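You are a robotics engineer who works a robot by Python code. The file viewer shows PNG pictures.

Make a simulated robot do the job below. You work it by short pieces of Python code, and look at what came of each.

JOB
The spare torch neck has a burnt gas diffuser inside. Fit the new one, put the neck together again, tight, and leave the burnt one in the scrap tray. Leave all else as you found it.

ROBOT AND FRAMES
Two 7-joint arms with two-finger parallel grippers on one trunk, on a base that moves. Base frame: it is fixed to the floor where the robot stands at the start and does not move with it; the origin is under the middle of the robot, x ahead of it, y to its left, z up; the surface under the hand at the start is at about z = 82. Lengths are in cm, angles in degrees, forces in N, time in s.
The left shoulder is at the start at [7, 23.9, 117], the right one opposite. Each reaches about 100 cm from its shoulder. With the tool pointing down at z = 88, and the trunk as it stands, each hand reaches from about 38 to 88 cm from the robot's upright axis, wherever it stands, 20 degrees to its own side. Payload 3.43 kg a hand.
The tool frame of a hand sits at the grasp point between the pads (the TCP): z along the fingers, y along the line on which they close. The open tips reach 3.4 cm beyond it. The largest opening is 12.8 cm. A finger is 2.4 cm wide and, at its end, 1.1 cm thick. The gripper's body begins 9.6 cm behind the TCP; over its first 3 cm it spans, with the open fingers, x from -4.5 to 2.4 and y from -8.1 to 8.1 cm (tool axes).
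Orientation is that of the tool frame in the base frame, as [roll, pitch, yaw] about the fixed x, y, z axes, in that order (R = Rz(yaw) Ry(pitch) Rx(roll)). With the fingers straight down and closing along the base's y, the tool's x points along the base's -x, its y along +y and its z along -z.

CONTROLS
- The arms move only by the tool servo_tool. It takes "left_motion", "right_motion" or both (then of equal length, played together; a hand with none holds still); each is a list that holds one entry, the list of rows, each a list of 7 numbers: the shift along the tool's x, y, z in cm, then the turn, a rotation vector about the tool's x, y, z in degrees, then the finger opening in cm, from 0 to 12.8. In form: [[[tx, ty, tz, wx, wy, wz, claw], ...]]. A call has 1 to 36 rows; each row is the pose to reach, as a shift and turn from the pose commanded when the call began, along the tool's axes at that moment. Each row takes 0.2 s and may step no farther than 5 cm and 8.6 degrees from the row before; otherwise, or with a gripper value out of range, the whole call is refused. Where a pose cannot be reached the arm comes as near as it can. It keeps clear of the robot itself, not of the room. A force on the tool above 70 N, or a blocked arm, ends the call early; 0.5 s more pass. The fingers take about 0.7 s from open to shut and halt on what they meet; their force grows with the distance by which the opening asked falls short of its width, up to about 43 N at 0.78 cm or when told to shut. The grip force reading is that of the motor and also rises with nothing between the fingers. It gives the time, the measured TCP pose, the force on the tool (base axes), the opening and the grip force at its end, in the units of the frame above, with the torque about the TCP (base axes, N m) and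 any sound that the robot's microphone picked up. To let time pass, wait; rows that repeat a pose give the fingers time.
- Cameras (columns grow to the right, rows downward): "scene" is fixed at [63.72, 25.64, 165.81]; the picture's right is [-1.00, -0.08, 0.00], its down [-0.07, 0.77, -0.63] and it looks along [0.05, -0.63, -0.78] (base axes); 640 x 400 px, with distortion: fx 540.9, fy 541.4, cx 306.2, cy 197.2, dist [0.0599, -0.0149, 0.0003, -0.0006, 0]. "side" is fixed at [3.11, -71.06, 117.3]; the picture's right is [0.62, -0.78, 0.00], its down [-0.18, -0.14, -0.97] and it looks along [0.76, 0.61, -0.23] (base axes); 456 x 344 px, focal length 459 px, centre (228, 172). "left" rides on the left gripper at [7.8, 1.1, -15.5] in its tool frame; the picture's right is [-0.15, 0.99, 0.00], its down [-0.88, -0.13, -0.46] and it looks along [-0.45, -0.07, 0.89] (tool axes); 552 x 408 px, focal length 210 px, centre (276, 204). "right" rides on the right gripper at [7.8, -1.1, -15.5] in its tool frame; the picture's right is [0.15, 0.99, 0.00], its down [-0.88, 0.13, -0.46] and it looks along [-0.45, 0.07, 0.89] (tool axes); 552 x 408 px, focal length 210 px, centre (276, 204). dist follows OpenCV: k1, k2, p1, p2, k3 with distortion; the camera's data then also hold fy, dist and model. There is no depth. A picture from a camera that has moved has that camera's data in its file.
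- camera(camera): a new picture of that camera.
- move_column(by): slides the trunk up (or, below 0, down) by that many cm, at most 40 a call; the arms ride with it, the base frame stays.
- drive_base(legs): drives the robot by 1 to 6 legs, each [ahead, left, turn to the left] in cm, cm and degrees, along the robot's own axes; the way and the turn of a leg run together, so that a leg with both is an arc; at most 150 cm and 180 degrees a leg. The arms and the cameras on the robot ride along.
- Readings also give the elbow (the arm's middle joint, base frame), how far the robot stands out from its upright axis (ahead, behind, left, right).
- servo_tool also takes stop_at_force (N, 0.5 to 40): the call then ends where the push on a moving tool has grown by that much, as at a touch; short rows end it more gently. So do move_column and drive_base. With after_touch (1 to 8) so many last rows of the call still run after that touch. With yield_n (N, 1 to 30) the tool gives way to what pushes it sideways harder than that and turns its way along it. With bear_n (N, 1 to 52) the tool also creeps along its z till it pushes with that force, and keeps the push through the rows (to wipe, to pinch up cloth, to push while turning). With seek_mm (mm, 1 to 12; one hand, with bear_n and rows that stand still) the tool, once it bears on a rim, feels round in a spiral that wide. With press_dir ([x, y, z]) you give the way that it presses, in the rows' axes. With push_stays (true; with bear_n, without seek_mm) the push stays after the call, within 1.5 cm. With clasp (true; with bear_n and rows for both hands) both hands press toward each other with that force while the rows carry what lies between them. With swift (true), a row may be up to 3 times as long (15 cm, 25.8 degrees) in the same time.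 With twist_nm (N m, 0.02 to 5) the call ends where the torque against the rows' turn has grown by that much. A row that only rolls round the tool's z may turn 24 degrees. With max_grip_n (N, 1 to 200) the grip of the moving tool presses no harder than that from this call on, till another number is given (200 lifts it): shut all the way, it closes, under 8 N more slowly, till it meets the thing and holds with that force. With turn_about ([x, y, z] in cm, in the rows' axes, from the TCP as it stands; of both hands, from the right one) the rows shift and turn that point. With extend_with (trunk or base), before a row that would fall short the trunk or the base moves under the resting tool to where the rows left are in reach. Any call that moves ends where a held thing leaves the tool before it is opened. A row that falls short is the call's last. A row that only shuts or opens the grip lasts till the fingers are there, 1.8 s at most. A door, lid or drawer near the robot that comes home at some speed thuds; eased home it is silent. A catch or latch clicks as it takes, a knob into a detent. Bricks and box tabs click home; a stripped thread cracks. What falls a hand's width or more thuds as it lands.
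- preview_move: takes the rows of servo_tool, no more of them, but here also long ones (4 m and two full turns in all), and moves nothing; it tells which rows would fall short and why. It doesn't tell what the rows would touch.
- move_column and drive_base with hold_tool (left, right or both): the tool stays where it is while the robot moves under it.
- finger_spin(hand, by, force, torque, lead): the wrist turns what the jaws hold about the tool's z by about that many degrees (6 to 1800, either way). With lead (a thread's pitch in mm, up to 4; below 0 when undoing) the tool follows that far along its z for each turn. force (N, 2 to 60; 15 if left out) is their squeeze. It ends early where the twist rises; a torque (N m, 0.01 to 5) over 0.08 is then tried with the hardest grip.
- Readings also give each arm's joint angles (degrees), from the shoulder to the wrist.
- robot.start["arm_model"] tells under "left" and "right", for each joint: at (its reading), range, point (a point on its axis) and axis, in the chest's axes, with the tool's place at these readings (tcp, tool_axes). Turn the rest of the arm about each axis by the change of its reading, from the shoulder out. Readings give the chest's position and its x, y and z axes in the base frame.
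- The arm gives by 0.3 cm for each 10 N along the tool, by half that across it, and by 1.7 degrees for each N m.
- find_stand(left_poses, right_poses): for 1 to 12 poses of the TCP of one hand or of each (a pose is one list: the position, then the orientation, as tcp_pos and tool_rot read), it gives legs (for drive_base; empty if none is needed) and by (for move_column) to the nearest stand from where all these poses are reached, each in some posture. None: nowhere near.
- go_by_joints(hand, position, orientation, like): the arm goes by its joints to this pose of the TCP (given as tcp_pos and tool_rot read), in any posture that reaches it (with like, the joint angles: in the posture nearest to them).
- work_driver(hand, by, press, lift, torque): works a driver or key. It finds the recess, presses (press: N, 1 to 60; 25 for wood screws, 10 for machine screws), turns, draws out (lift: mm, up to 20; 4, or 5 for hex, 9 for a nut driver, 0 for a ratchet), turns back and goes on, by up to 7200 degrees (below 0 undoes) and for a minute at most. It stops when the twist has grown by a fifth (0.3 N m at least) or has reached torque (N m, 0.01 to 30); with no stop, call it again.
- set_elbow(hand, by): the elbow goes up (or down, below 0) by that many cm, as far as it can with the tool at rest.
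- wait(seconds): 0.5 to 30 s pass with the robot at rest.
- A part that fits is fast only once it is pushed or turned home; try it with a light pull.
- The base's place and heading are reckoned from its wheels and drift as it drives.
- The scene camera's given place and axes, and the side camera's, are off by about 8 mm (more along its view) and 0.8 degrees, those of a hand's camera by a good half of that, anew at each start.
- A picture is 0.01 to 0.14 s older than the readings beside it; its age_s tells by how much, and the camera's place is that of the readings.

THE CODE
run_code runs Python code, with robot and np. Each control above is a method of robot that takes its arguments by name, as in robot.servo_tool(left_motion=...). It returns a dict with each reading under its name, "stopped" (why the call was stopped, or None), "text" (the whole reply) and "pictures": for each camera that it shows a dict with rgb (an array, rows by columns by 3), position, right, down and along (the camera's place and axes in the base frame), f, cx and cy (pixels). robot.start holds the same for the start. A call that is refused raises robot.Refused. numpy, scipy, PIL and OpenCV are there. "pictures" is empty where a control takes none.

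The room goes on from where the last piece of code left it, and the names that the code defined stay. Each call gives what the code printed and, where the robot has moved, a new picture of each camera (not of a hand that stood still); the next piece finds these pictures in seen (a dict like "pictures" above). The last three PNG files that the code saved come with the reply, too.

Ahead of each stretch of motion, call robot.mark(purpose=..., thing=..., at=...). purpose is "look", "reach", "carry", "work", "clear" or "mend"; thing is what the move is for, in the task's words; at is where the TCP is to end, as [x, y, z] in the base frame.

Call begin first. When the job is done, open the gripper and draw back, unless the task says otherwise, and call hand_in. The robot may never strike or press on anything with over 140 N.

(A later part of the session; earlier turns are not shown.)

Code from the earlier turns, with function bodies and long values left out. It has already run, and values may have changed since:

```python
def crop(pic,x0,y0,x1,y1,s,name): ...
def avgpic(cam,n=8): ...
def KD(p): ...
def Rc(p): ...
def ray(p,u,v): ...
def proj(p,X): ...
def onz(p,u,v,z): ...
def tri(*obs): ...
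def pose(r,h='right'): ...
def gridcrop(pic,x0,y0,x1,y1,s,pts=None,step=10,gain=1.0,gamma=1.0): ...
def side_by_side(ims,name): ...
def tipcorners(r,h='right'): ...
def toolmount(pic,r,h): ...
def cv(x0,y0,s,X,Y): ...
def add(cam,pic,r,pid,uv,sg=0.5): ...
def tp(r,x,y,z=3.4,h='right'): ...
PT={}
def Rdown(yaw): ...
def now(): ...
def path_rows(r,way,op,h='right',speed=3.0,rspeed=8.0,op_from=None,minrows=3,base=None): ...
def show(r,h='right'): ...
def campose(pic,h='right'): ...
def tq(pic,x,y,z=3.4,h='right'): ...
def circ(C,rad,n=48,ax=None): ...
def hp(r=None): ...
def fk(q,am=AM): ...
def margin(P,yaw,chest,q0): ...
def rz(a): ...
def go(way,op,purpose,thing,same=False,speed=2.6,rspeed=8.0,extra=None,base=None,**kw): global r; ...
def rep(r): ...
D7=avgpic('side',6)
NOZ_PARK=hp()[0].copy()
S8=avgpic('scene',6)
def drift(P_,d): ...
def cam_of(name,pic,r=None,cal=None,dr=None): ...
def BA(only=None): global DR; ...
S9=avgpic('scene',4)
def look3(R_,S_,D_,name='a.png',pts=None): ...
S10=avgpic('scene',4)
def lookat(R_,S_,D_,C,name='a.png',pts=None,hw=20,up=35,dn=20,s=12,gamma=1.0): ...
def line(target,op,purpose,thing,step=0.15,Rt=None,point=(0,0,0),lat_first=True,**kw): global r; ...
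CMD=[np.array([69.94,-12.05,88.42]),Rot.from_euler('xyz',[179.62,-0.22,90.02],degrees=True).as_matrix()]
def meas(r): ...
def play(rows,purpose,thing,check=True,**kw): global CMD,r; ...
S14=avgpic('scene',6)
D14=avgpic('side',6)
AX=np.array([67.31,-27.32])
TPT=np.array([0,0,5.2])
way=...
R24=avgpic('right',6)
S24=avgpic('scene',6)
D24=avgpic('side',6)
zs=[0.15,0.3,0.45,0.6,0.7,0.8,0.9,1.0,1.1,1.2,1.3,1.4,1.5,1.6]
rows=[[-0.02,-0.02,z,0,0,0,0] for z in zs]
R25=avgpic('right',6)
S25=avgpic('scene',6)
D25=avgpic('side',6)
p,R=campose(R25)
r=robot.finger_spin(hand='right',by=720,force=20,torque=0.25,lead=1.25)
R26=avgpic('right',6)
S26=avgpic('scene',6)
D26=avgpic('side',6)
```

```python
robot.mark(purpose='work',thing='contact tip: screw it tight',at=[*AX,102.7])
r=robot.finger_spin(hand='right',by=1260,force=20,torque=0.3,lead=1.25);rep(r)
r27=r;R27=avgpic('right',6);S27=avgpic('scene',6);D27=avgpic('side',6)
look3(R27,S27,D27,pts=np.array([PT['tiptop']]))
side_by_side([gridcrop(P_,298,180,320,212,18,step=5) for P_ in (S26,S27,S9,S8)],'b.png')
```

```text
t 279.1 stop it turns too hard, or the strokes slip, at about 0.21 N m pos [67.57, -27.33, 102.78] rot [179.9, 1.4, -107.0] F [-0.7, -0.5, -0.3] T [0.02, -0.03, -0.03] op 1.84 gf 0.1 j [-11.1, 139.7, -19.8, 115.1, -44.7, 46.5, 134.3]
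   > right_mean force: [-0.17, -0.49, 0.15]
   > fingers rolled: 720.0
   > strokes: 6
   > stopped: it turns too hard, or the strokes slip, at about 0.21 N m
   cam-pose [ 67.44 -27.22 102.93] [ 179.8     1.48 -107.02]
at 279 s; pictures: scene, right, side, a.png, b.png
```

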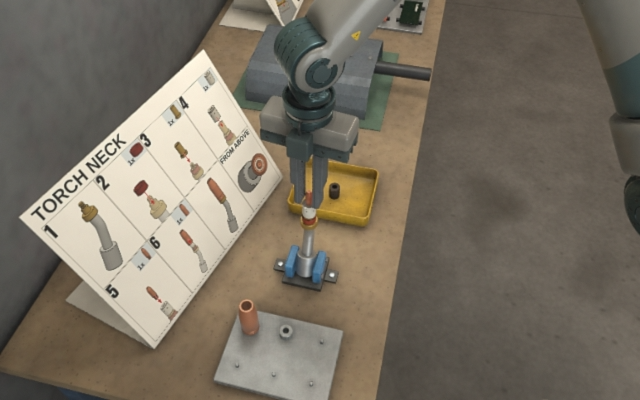

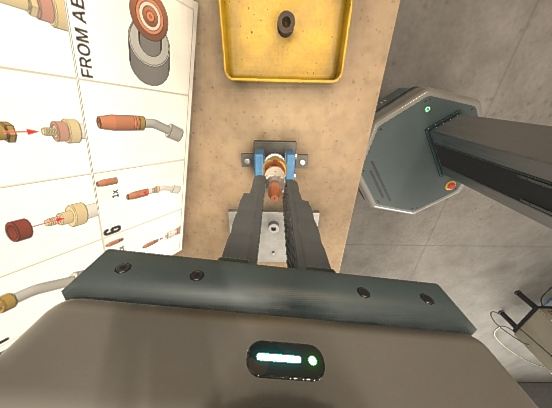

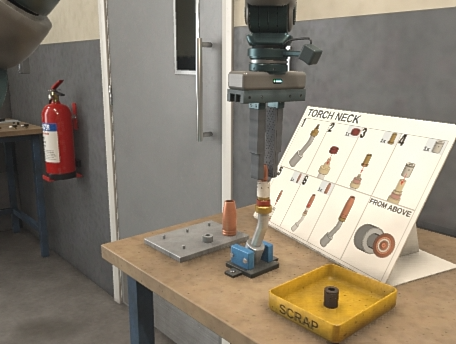

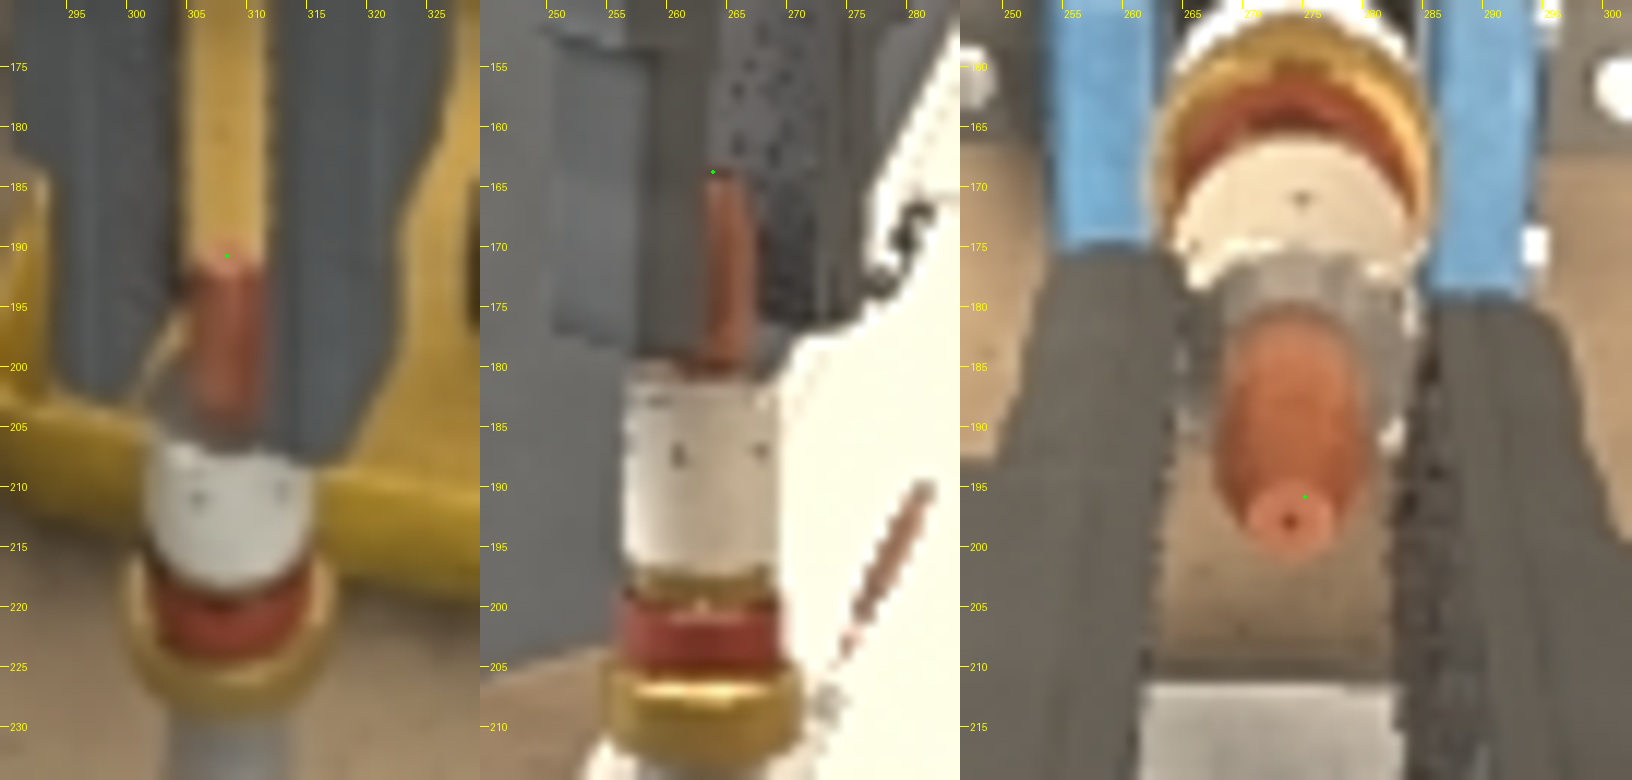

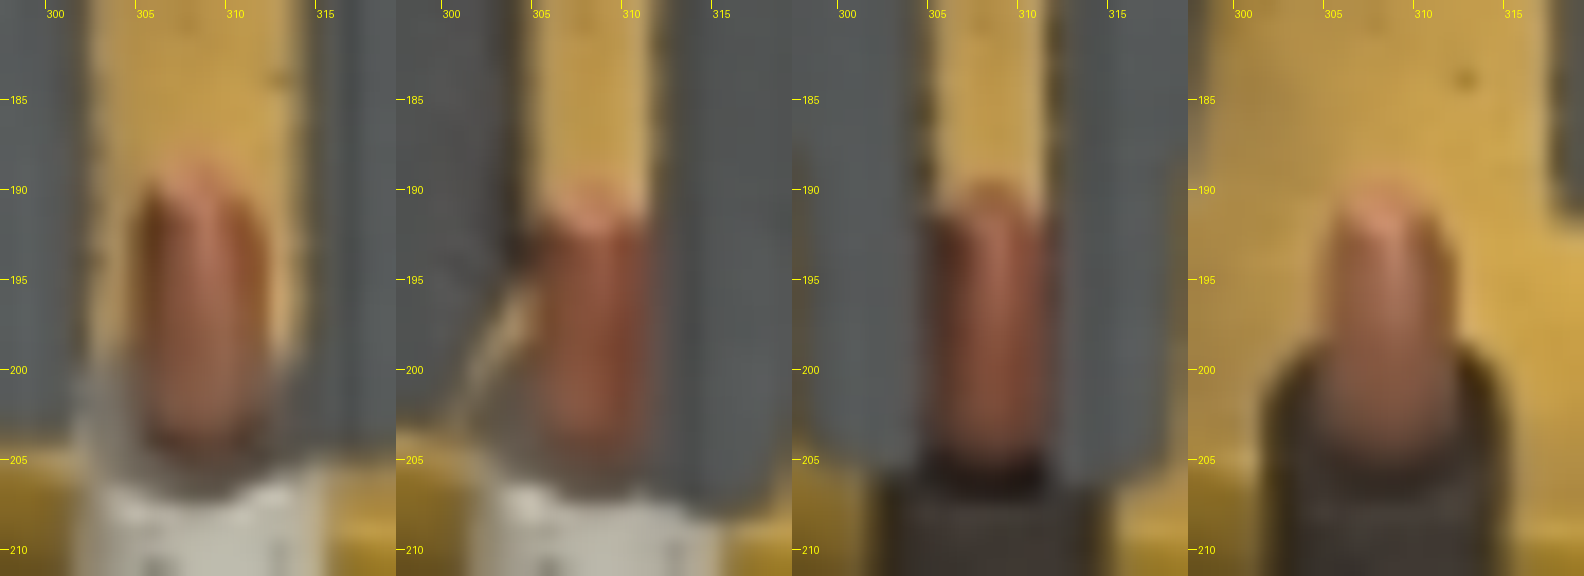

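```python
m=meas(r);CMD=[m[0],m[1]];print(CMD[0])
NZ=tri((cam_of('scene',S14),245.9,305.1),(cam_of('side',D14),228.6,200.4));print(NZ,NOZ_PARK)
NZ=NZ[0]
way=[([*CMD[0][:2],106.3],CMD[1]),([69.4,-23.7,106.3],Rdown(-102)),([*NZ[:2],97.5],Rdown(-90)),([*NZ[:2],95.3],Rdown(-90))]
rows=path_rows(r,way,2.6,speed=2.4,op_from='same',base=CMD)
for i in range(len(rows)): rows[i][6]=min(4.6,2.3+0.5*i)
print([np.round(CMD[0]+CMD[1]@np.array(x[:3]),1).tolist() for x in rows])
play(rows,'reach','nozzle')
r28=r;R28=avgpic('right',6);S28=avgpic('scene',6);D28=avgpic('side',8)
p,R=campose(R28);lookat(R28,S28,D28,NZ,pts=np.array([NZ,NZ-[0,0,7.4],p+R@[0,0,p[2]-NZ[2]]]),up=25,dn=40)
side_by_side([gridcrop(D7,250,158,278,212,18,step=5),gridcrop(D28,250,158,278,212,18,step=5)],'b.png')
```

```text
[ 67.51 -27.27 102.86]
(array([ 75.95, -12.81,  90.37]), [0.06, 0.06]) [ 75.99 -12.82  88.49]
[[67.5, -27.3, 103.5], [67.5, -27.3, 105.1], [67.5, -27.2, 106.3], [68.5, -25.4, 106.3], [69.7, -23.2, 106.3], [70.8, -21.2, 105.8], [72.1, -19.1, 104.9], [73.3, -17.1, 103.7], [74.4, -15.3, 102.2], [75.3, -13.9, 100.5], [75.8, -13.0, 98.7], [76.0, -12.8, 97.0], [76.0, -12.8, 95.7], [76.0, -12.8, 95.3]]
t 282.4 stop None pos [75.92, -12.94, 95.29] rot [-179.7, 0.1, -90.2] F [-0.3, -0.3, -0.2] T [0.01, 0.01, 0.0] op 4.64 gf 0.0 j [-41.5, 137.2, 14.4, 102.7, -57.6, 51.1, 140.3]
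   > right joints allow a turn about the tool's z of: [40.0, -320.0]
   cam-pose [ 75.96 -12.77  95.33] [-179.69   -0.03  -90.25]
   cmd [ 75.95 -12.81  95.3 ] meas-cmd [-0.01 -0.04  0.01] [ 0.04 -0.31 -0.22]
at 282 s; pictures: scene, right, side, a.png, b.png
```

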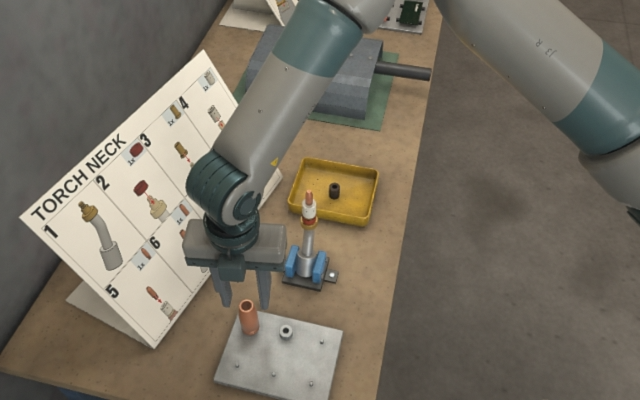

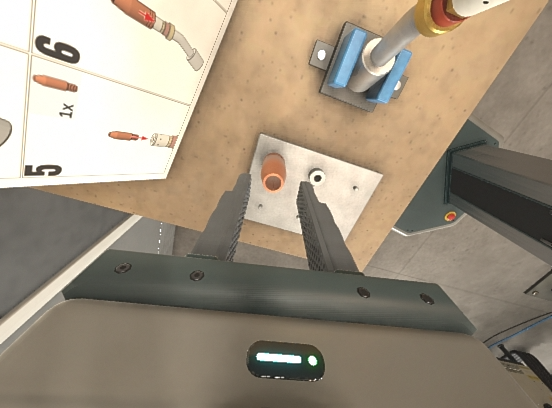

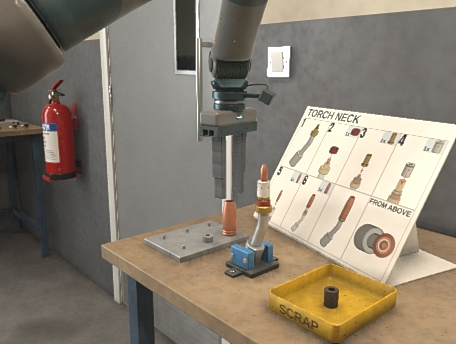

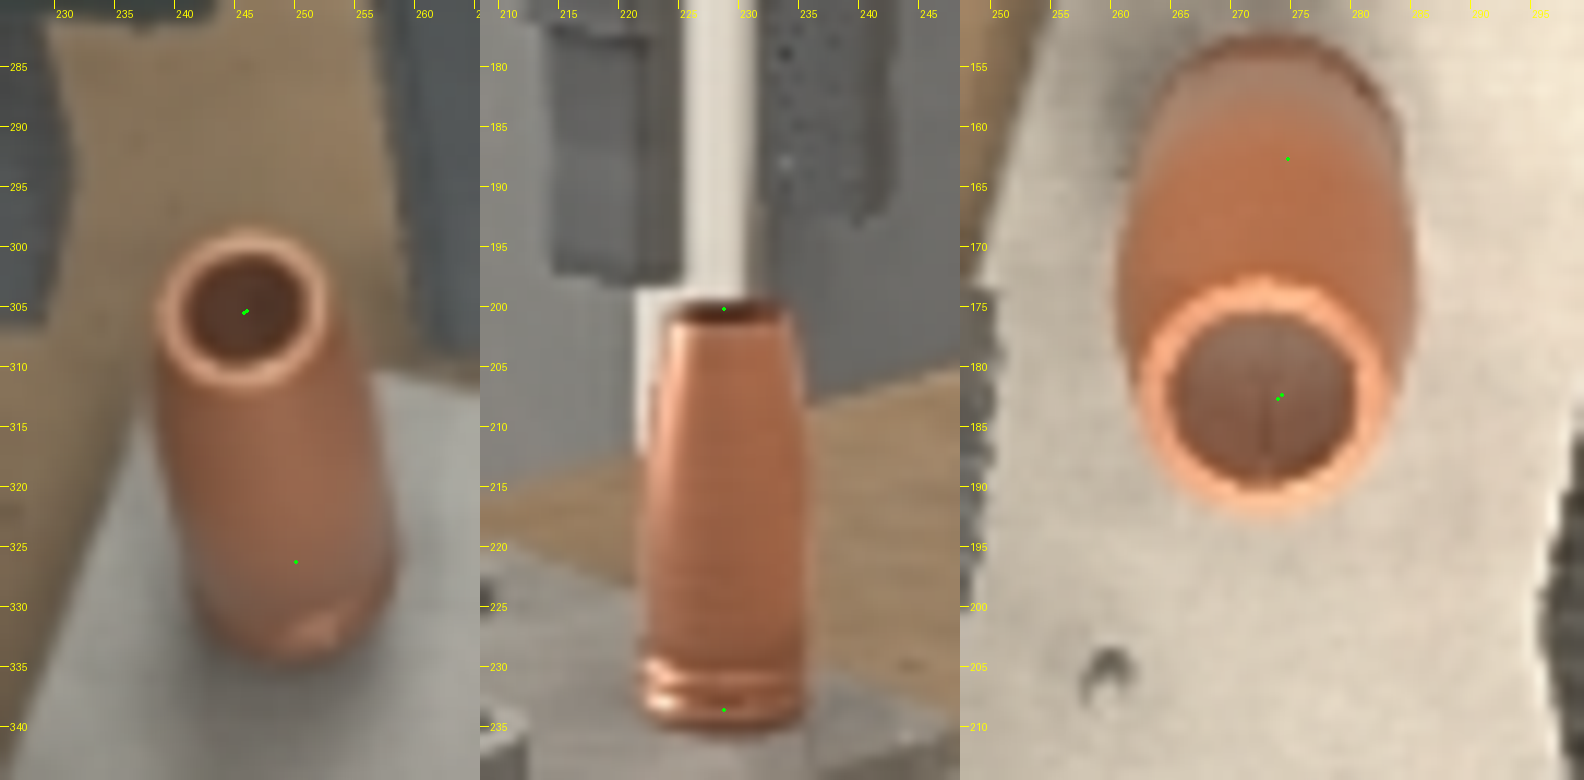

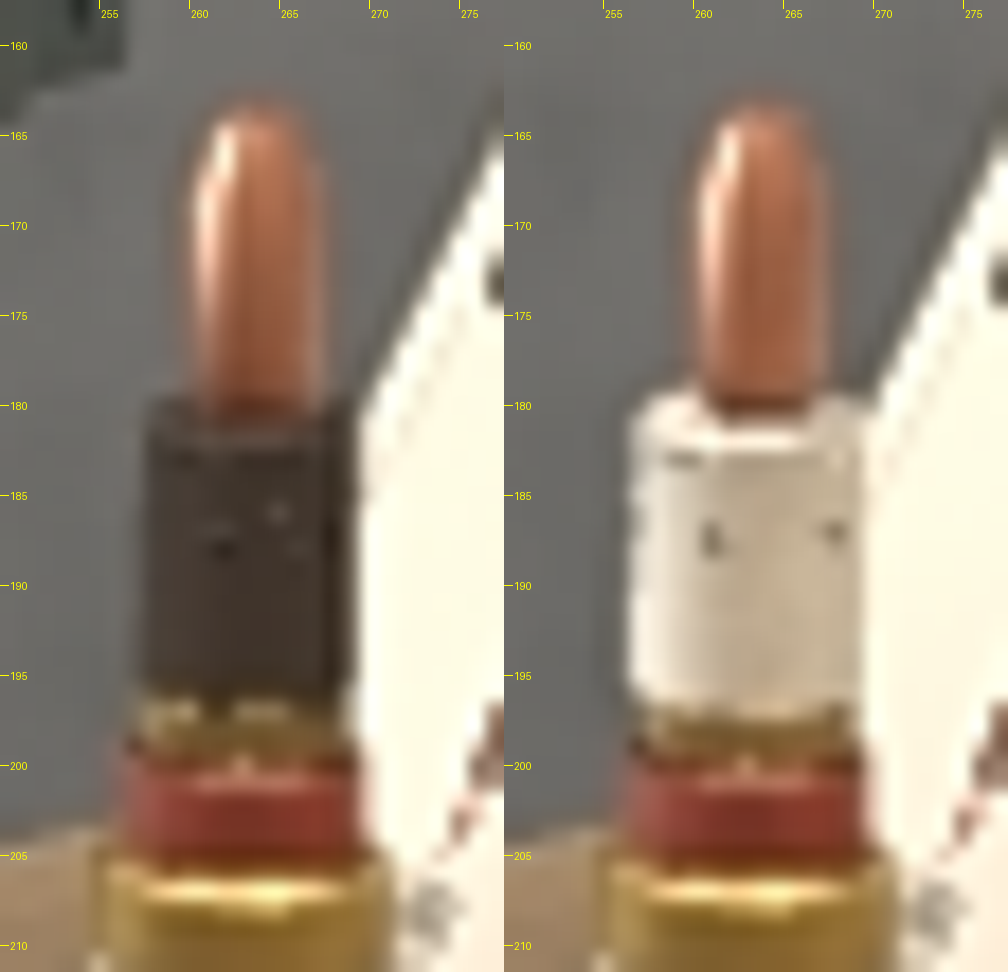

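```python
CMD[0]+=np.array([-0.12,0,0])
rows=path_rows(r,[([*NZ[:2],88.3],Rdown(-90))],3.9,speed=1.8,base=CMD);rows+=[rows[-1][:6]+[3.3],rows[-1][:6]+[0.0]]
play(rows,'reach','nozzle',max_grip_n=200)
r29=r;R29=avgpic('right',6);S29=avgpic('scene',4);D29=avgpic('side',4)
p,R=campose(R29);lookat(R29,S29,D29,NZ-[0,0,3],pts=np.vstack([circ(p+R@[0,0,p[2]-NZ[2]],1.1,16),circ(p+R@[0,0,p[2]-NZ[2]+7.4],1.45,16)]),up=35,dn=35)
```

```text
t 284.6 stop None pos [75.98, -12.83, 88.31] rot [-179.7, 0.2, -90.2] F [0.1, 0.1, 2.6] T [0.05, 0.03, -0.01] op 2.93 gf 43.0 j [-49.4, 138.4, 13.2, 102.2, -60.6, 42.7, 142.2]
   > right_mean force: [0.11, 0.32, 0.57]
   > right joints allow a turn about the tool's z of: [40.0, -320.0]
   cam-pose [ 76.03 -12.63  88.34] [-179.7     0.32  -90.14]
   cmd [ 75.95 -12.81  88.3 ] meas-cmd [0.05 0.08 0.02] [ 0.26 -0.3  -0.17]
at 285 s; pictures: scene, right, side, a.png
```

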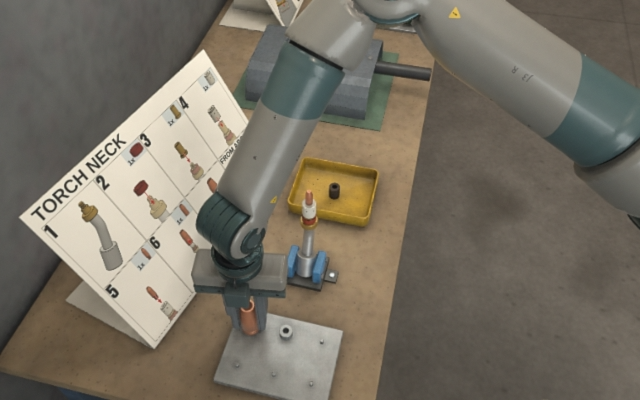

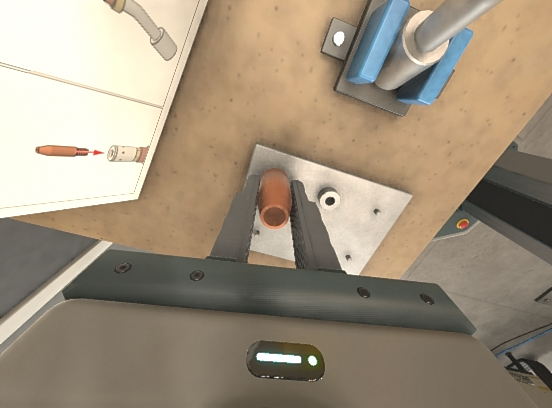

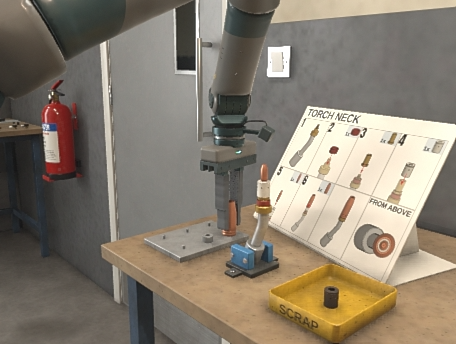

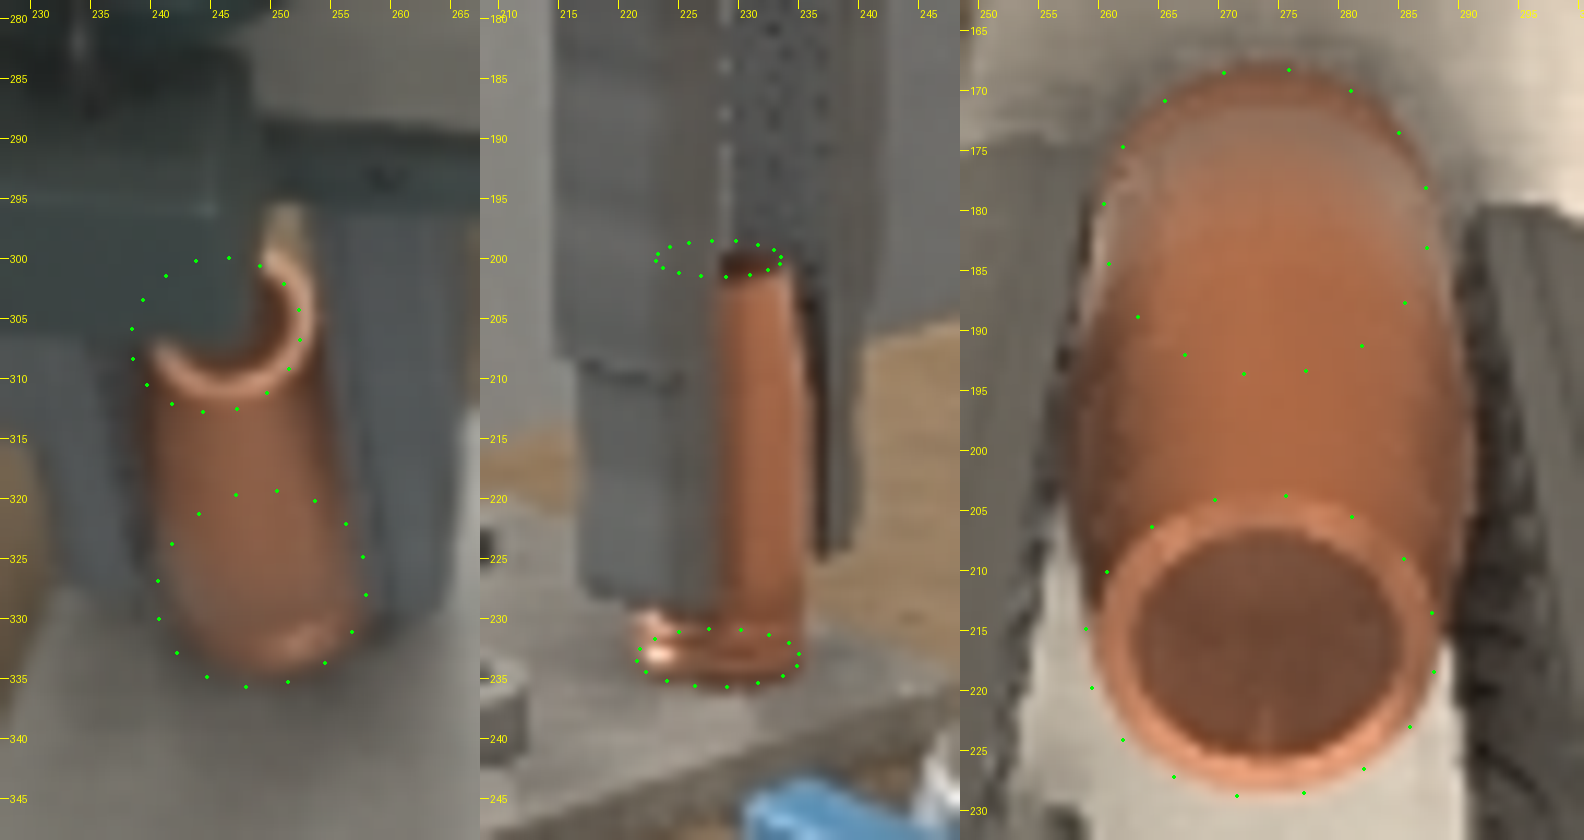

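```python
NP=np.array([0.03,0,5.33])
way=[([*CMD[0][:2],93.0],Rdown(-90)),([74.2,-15.6,103.0],Rdown(-90)),([70.2,-22.5,108.3],Rdown(-90)),([*AX,108.2],Rdown(-90)),([*AX,106.6],Rdown(-90)),([*AX,104.7],Rdown(-90))]
rows=path_rows(r,way,0.0,speed=2.2,op_from='same',base=CMD)
print([np.round(CMD[0]+CMD[1]@np.array(x[:3]),1).tolist() for x in rows])
cut=max(i for i,x in enumerate(rows) if (CMD[0]+CMD[1]@np.array(x[:3]))[2]>107.6)
way=way[:4]+[([*AX,107.6],Rdown(-90))]
rows=path_rows(r,way,0.0,speed=2.4,op_from='same',base=CMD)
play(rows,'carry','nozzle, back to the neck')
p,R=hp();e=(p+R@NP)[:2]-AX;print('off',e)
if np.abs(e).max()<0.35:
    rows=path_rows(r,[([*AX,104.7],Rdown(-90))],0.0,speed=0.7,op_from='same',base=CMD)
    play(rows,'carry','nozzle, over the contact tip',stop_at_force=5)
r30=r;R30=avgpic('right',6);S30=avgpic('scene',8);D30=avgpic('side',8)
p,R=campose(R30);print('bottom at',p+R@NP)
zb=(p+R@NP)[2]
pts=np.vstack([circ([*AX,zb],1.45,20),circ([*AX,zb+7.4],1.1,16),circ([*AX,94.35],1.45,20)])
side_by_side([gridcrop(S30,290,162,330,235,13,proj(cam_of('scene',S30),pts),step=5),gridcrop(D30,245,142,285,215,13,proj(cam_of('side',D30),pts),step=5),gridcrop(R30,252,155,296,232,12,proj(cam_of('right',R30),pts),step=5)],'a.png')
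```

```text
[[76.0, -12.8, 88.6], [76.0, -12.8, 89.4], [76.0, -12.8, 90.8], [76.0, -12.8, 92.7], [75.9, -12.9, 94.8], [75.6, -13.3, 97.0], [75.2, -13.9, 99.1], [74.8, -14.7, 101.0], [74.3, -15.5, 102.7], [73.7, -16.4, 104.3], [72.9, -17.8, 105.8], [71.9, -19.5, 107.2], [70.9, -21.2, 108.1], [69.9, -23.0, 108.3], [68.5, -25.3, 108.3], [67.5, -27.1, 108.2], [67.3, -27.3, 107.3], [67.3, -27.3, 105.8], [67.3, -27.3, 105.0], [67.3, -27.3, 104.7]]
t 288.5 stop None pos [67.25, -27.49, 107.49] rot [180.0, -0.1, -90.1] F [-0.5, -0.2, -1.8] T [-0.01, -0.02, 0.01] op 2.93 gf 42.9 j [-1.6, 123.9, -5.3, 113.1, -60.4, 71.6, 132.4]
   > right joints allow a turn about the tool's z of: [60.0, -310.0]
   cam-pose [ 67.41 -27.25 107.61] [-179.94   -0.15  -90.12]
   cmd [ 67.31 -27.32 107.6 ] meas-cmd [ 0.02 -0.05 -0.05] [-0.12 -0.03 -0.11]
off [0.11 0.03]
t 290.5 stop None pos [67.34, -27.39, 104.59] rot [180.0, -0.1, -90.1] F [0.1, -0.2, -1.1] T [-0.02, 0.03, -0.01] op 2.93 gf 42.8 j [-3.6, 122.7, -6.4, 114.5, -63.0, 68.4, 133.8]
   > right joints allow a turn about the tool's z of: [60.0, -310.0]
   cam-pose [ 67.35 -27.16 104.67] [-179.95   -0.07  -90.12]
   cmd [ 67.31 -27.32 104.7 ] meas-cmd [ 0.04  0.05 -0.07] [-0.08 -0.03 -0.11]
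bottom at [ 67.36 -27.19  99.34]
at 291 s; pictures: scene, right, side, a.png
```

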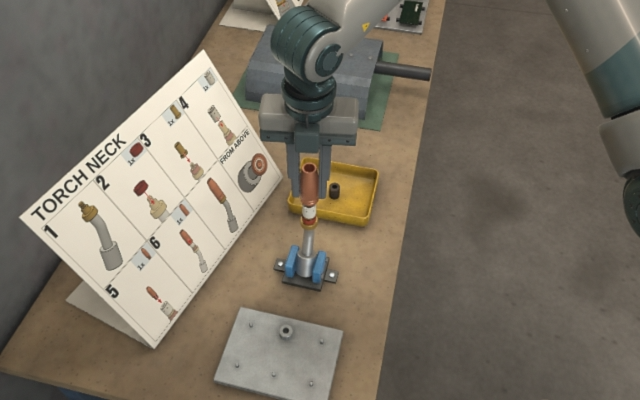

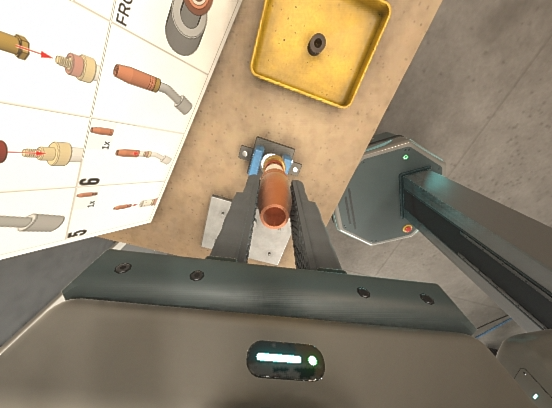

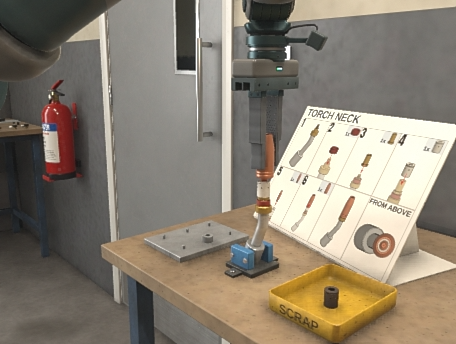

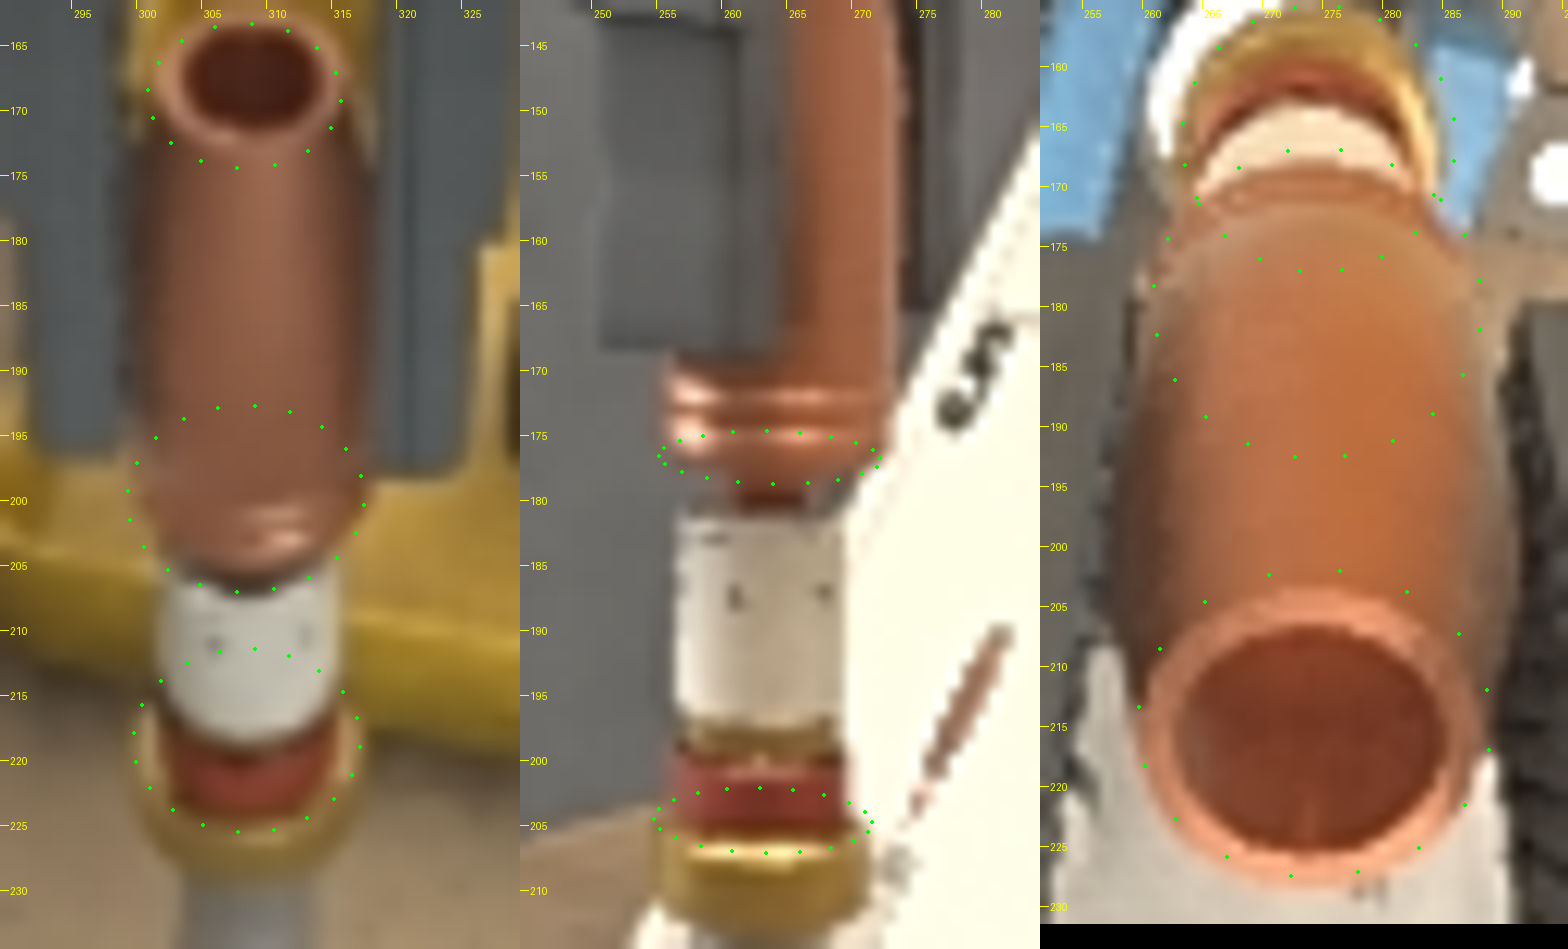

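```python
zs=[0.1,0.25,0.45,0.65,0.85,1.1,1.5,2.0,2.5,3.0,3.4,3.7,3.95,4.2,4.4,4.6,4.8,5.0]
rows=[[-0.12*min(1,(i+1)/2),-0.04*min(1,(i+1)/2),z,0,0,0,0] for i,z in enumerate(zs)]
play(rows,'carry','nozzle, down over the diffuser',stop_at_force=7)
r31=r;R31=avgpic('right',6);S31=avgpic('scene',8);D31=avgpic('side',8)
def look4(R_,S_,D_):
    side_by_side([gridcrop(S_,290,162,330,235,13,step=5),gridcrop(D_,245,142,285,215,13,step=5),gridcrop(R_,252,155,296,236,12,step=5)],'a.png')
look4(R31,S31,D31)
```

```text
t 294.3 stop stopped in row 17 (right hand): the force on the tool changed by as much as was asked; the commanded pose now lies on the row's line, as far along as the tool got pos [67.41, -27.14, 100.47] rot [179.9, 0.0, -90.1] F [-1.3, 2.0, -5.3] T [0.03, 0.06, 0.01] op 2.93 gf 43.5 j [-7.7, 121.1, -7.3, 115.9, -66.7, 63.9, 135.9]
   > right joints allow a turn about the tool's z of: [60.0, -310.0]
   > stopped in row 17 (right hand): the force on the tool changed by as much as was asked; the commanded pose now lies on the row's line, as far along as the tool got
   cam-pose [ 67.43 -27.13 100.48] [179.81   0.06 -90.13]
   cmd [ 67.35 -27.2  100.48] meas-cmd [0.07 0.06 0.  ] [ 0.03  0.14 -0.11]
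at 294 s; pictures: scene, right, side, a.png
```

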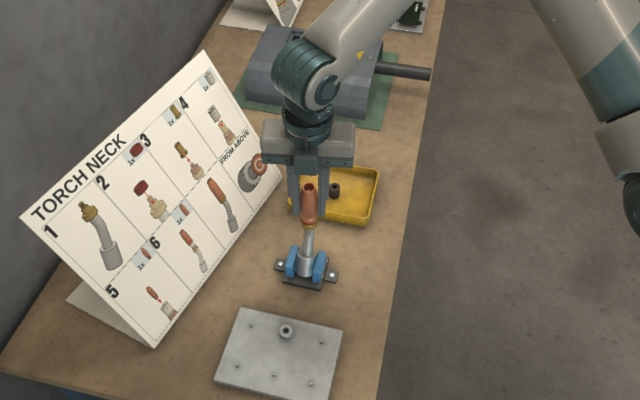

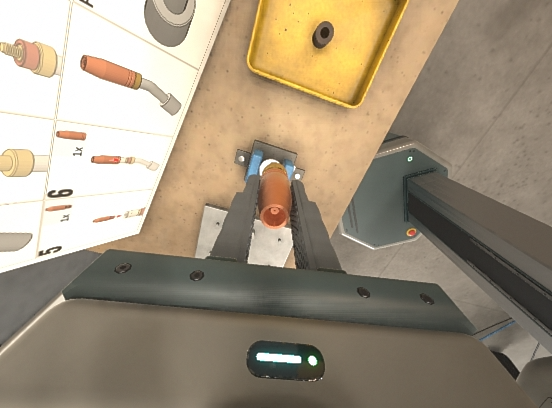

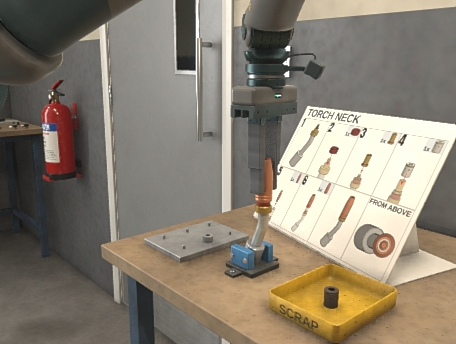

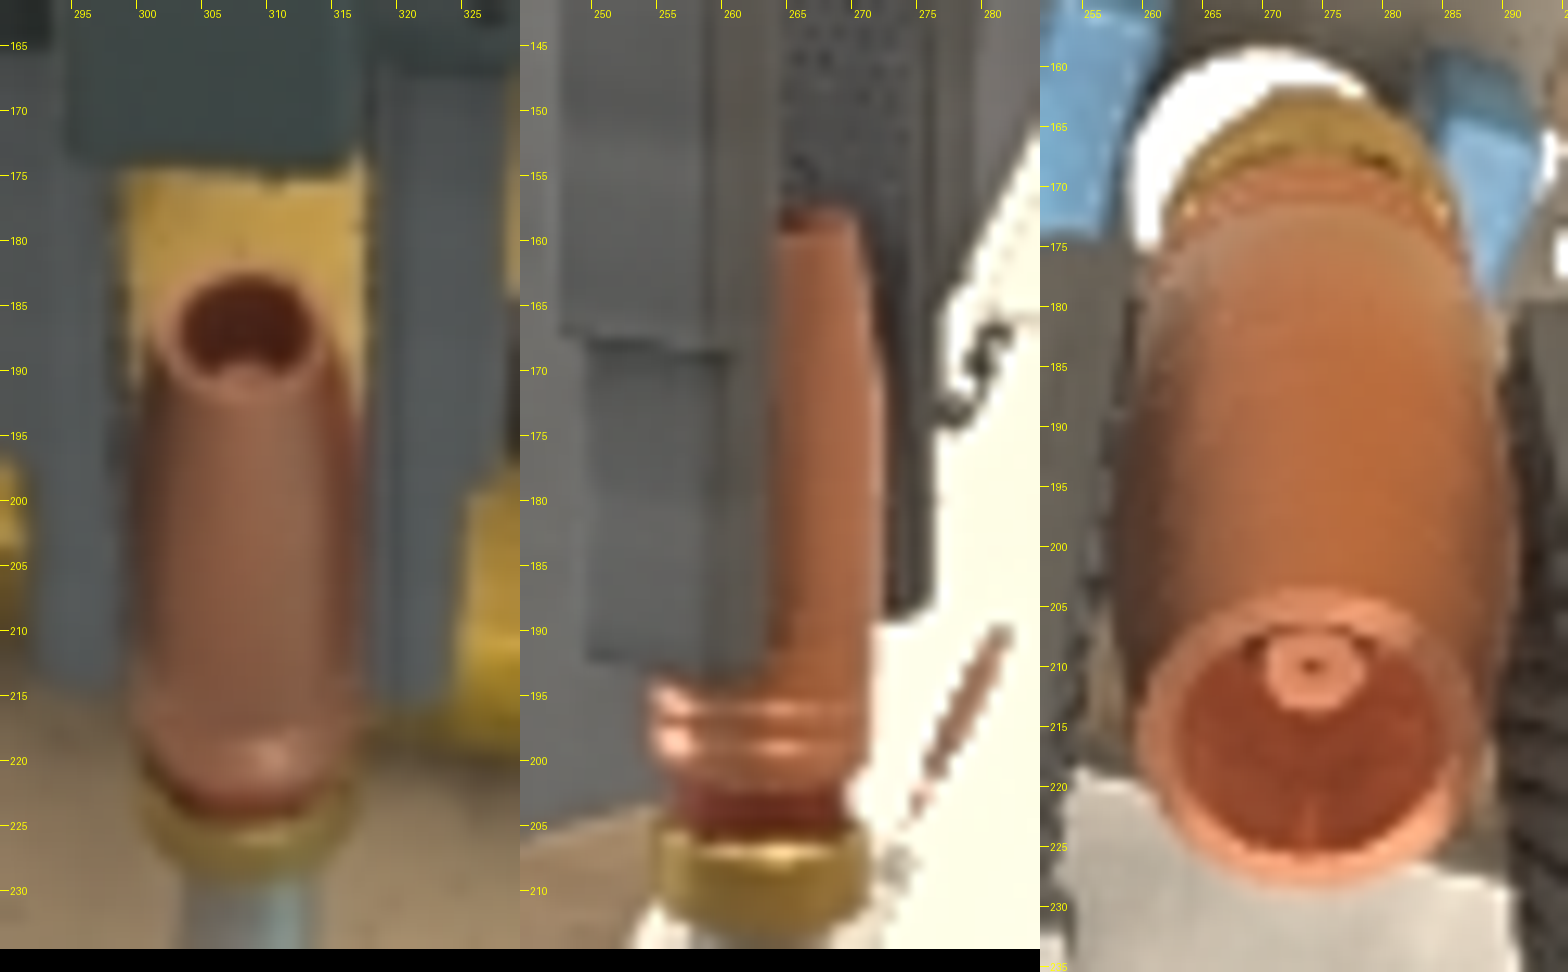

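```python
rows=[[0,0,0.12*(i+1),0,0,0,0] for i in range(16)]
play(rows,'work','nozzle: press it home',stop_at_force=32)
r32=r;R32=avgpic('right',6);S32=avgpic('scene',8);D32=avgpic('side',8)
look4(R32,S32,D32)
```

```text
t 297.8 stop None pos [67.48, -27.21, 99.61] rot [-179.7, -0.1, -90.1] F [-1.8, -1.6, 18.2] T [-0.01, 0.13, 0.0] op 2.93 gf 43.2 j [-9.0, 120.7, -7.3, 116.0, -68.0, 62.6, 136.5]
   > right joints allow a turn about the tool's z of: [60.0, -310.0]
   > heard: snap
   cam-pose [ 67.35 -27.1   99.57] [-179.9    -0.23  -90.11]
   cmd [ 67.35 -27.2   98.56] meas-cmd [0.07 0.04 1.03] [-0.17 -0.2  -0.1 ]
at 298 s; pictures: scene, right, side, a.png
```

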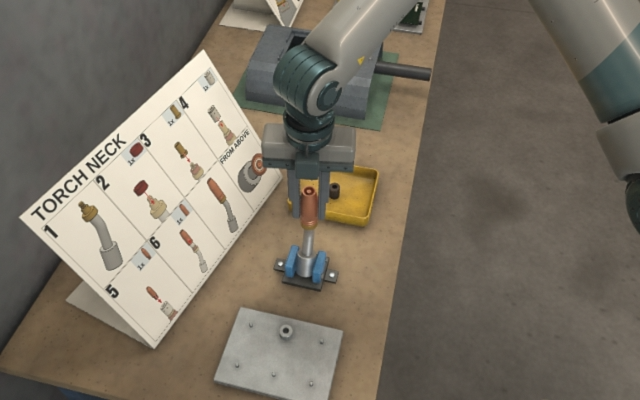

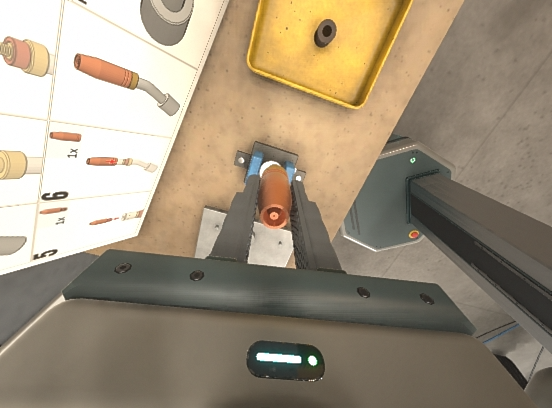

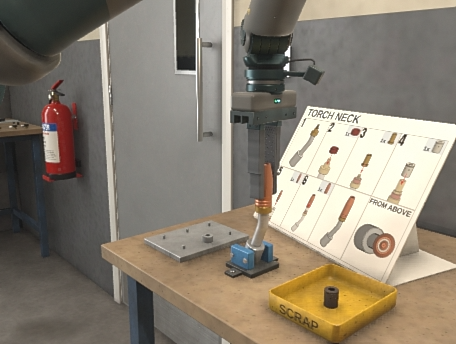

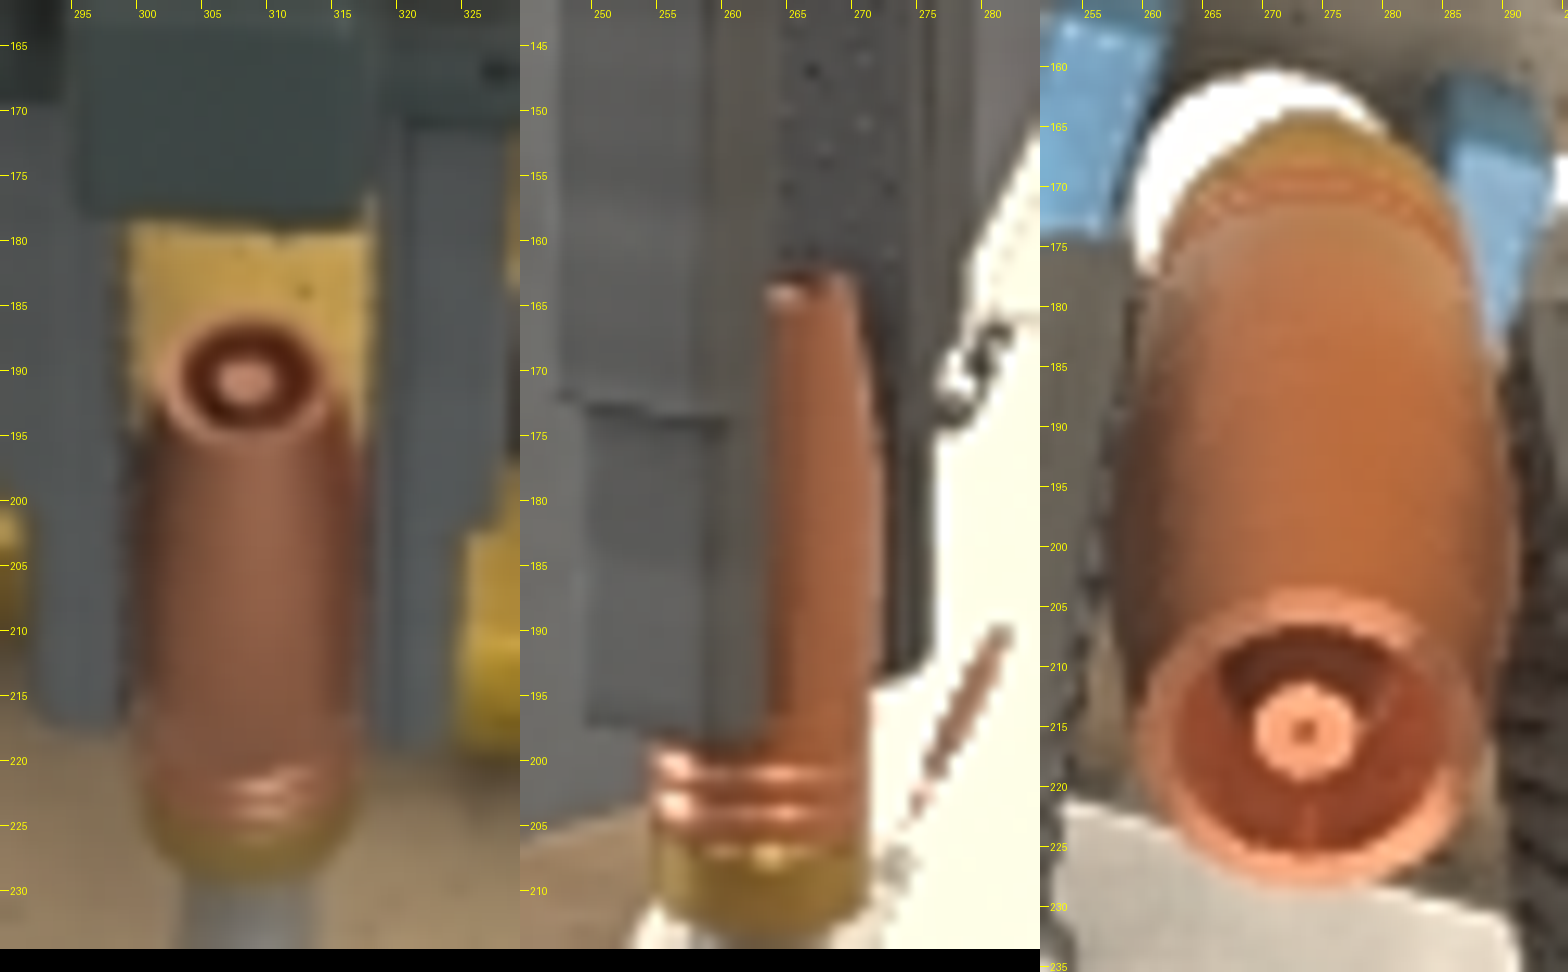

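```python
rows=[[0,0,-z,0,0,0,0] for z in (0.3,0.6,0.8,0.95,1.05,1.05,1.05)]
play(rows,'work','nozzle: light pull to check the fit')
r33=r;R33=avgpic('right',6);S33=avgpic('scene',8);D33=avgpic('side',8)
look4(R33,S33,D33)
```

```text
t 299.3 stop None pos [67.5, -27.23, 99.61] rot [179.9, 0.0, -90.1] F [-1.3, 2.7, -8.2] T [0.07, -0.01, 0.02] op 2.93 gf 42.8 j [-8.4, 120.8, -7.6, 116.3, -67.7, 62.8, 136.4]
   > right_mean force: [-1.35, 2.33, -7.05]
   > right joints allow a turn about the tool's z of: [60.0, -310.0]
   cam-pose [ 67.38 -27.11  99.58] [179.96   0.04 -90.1 ]
   cmd [ 67.35 -27.2   99.61] meas-cmd [ 0.09  0.03 -0.01] [ 0.02  0.07 -0.1 ]
at 299 s; pictures: scene, side, a.png
```

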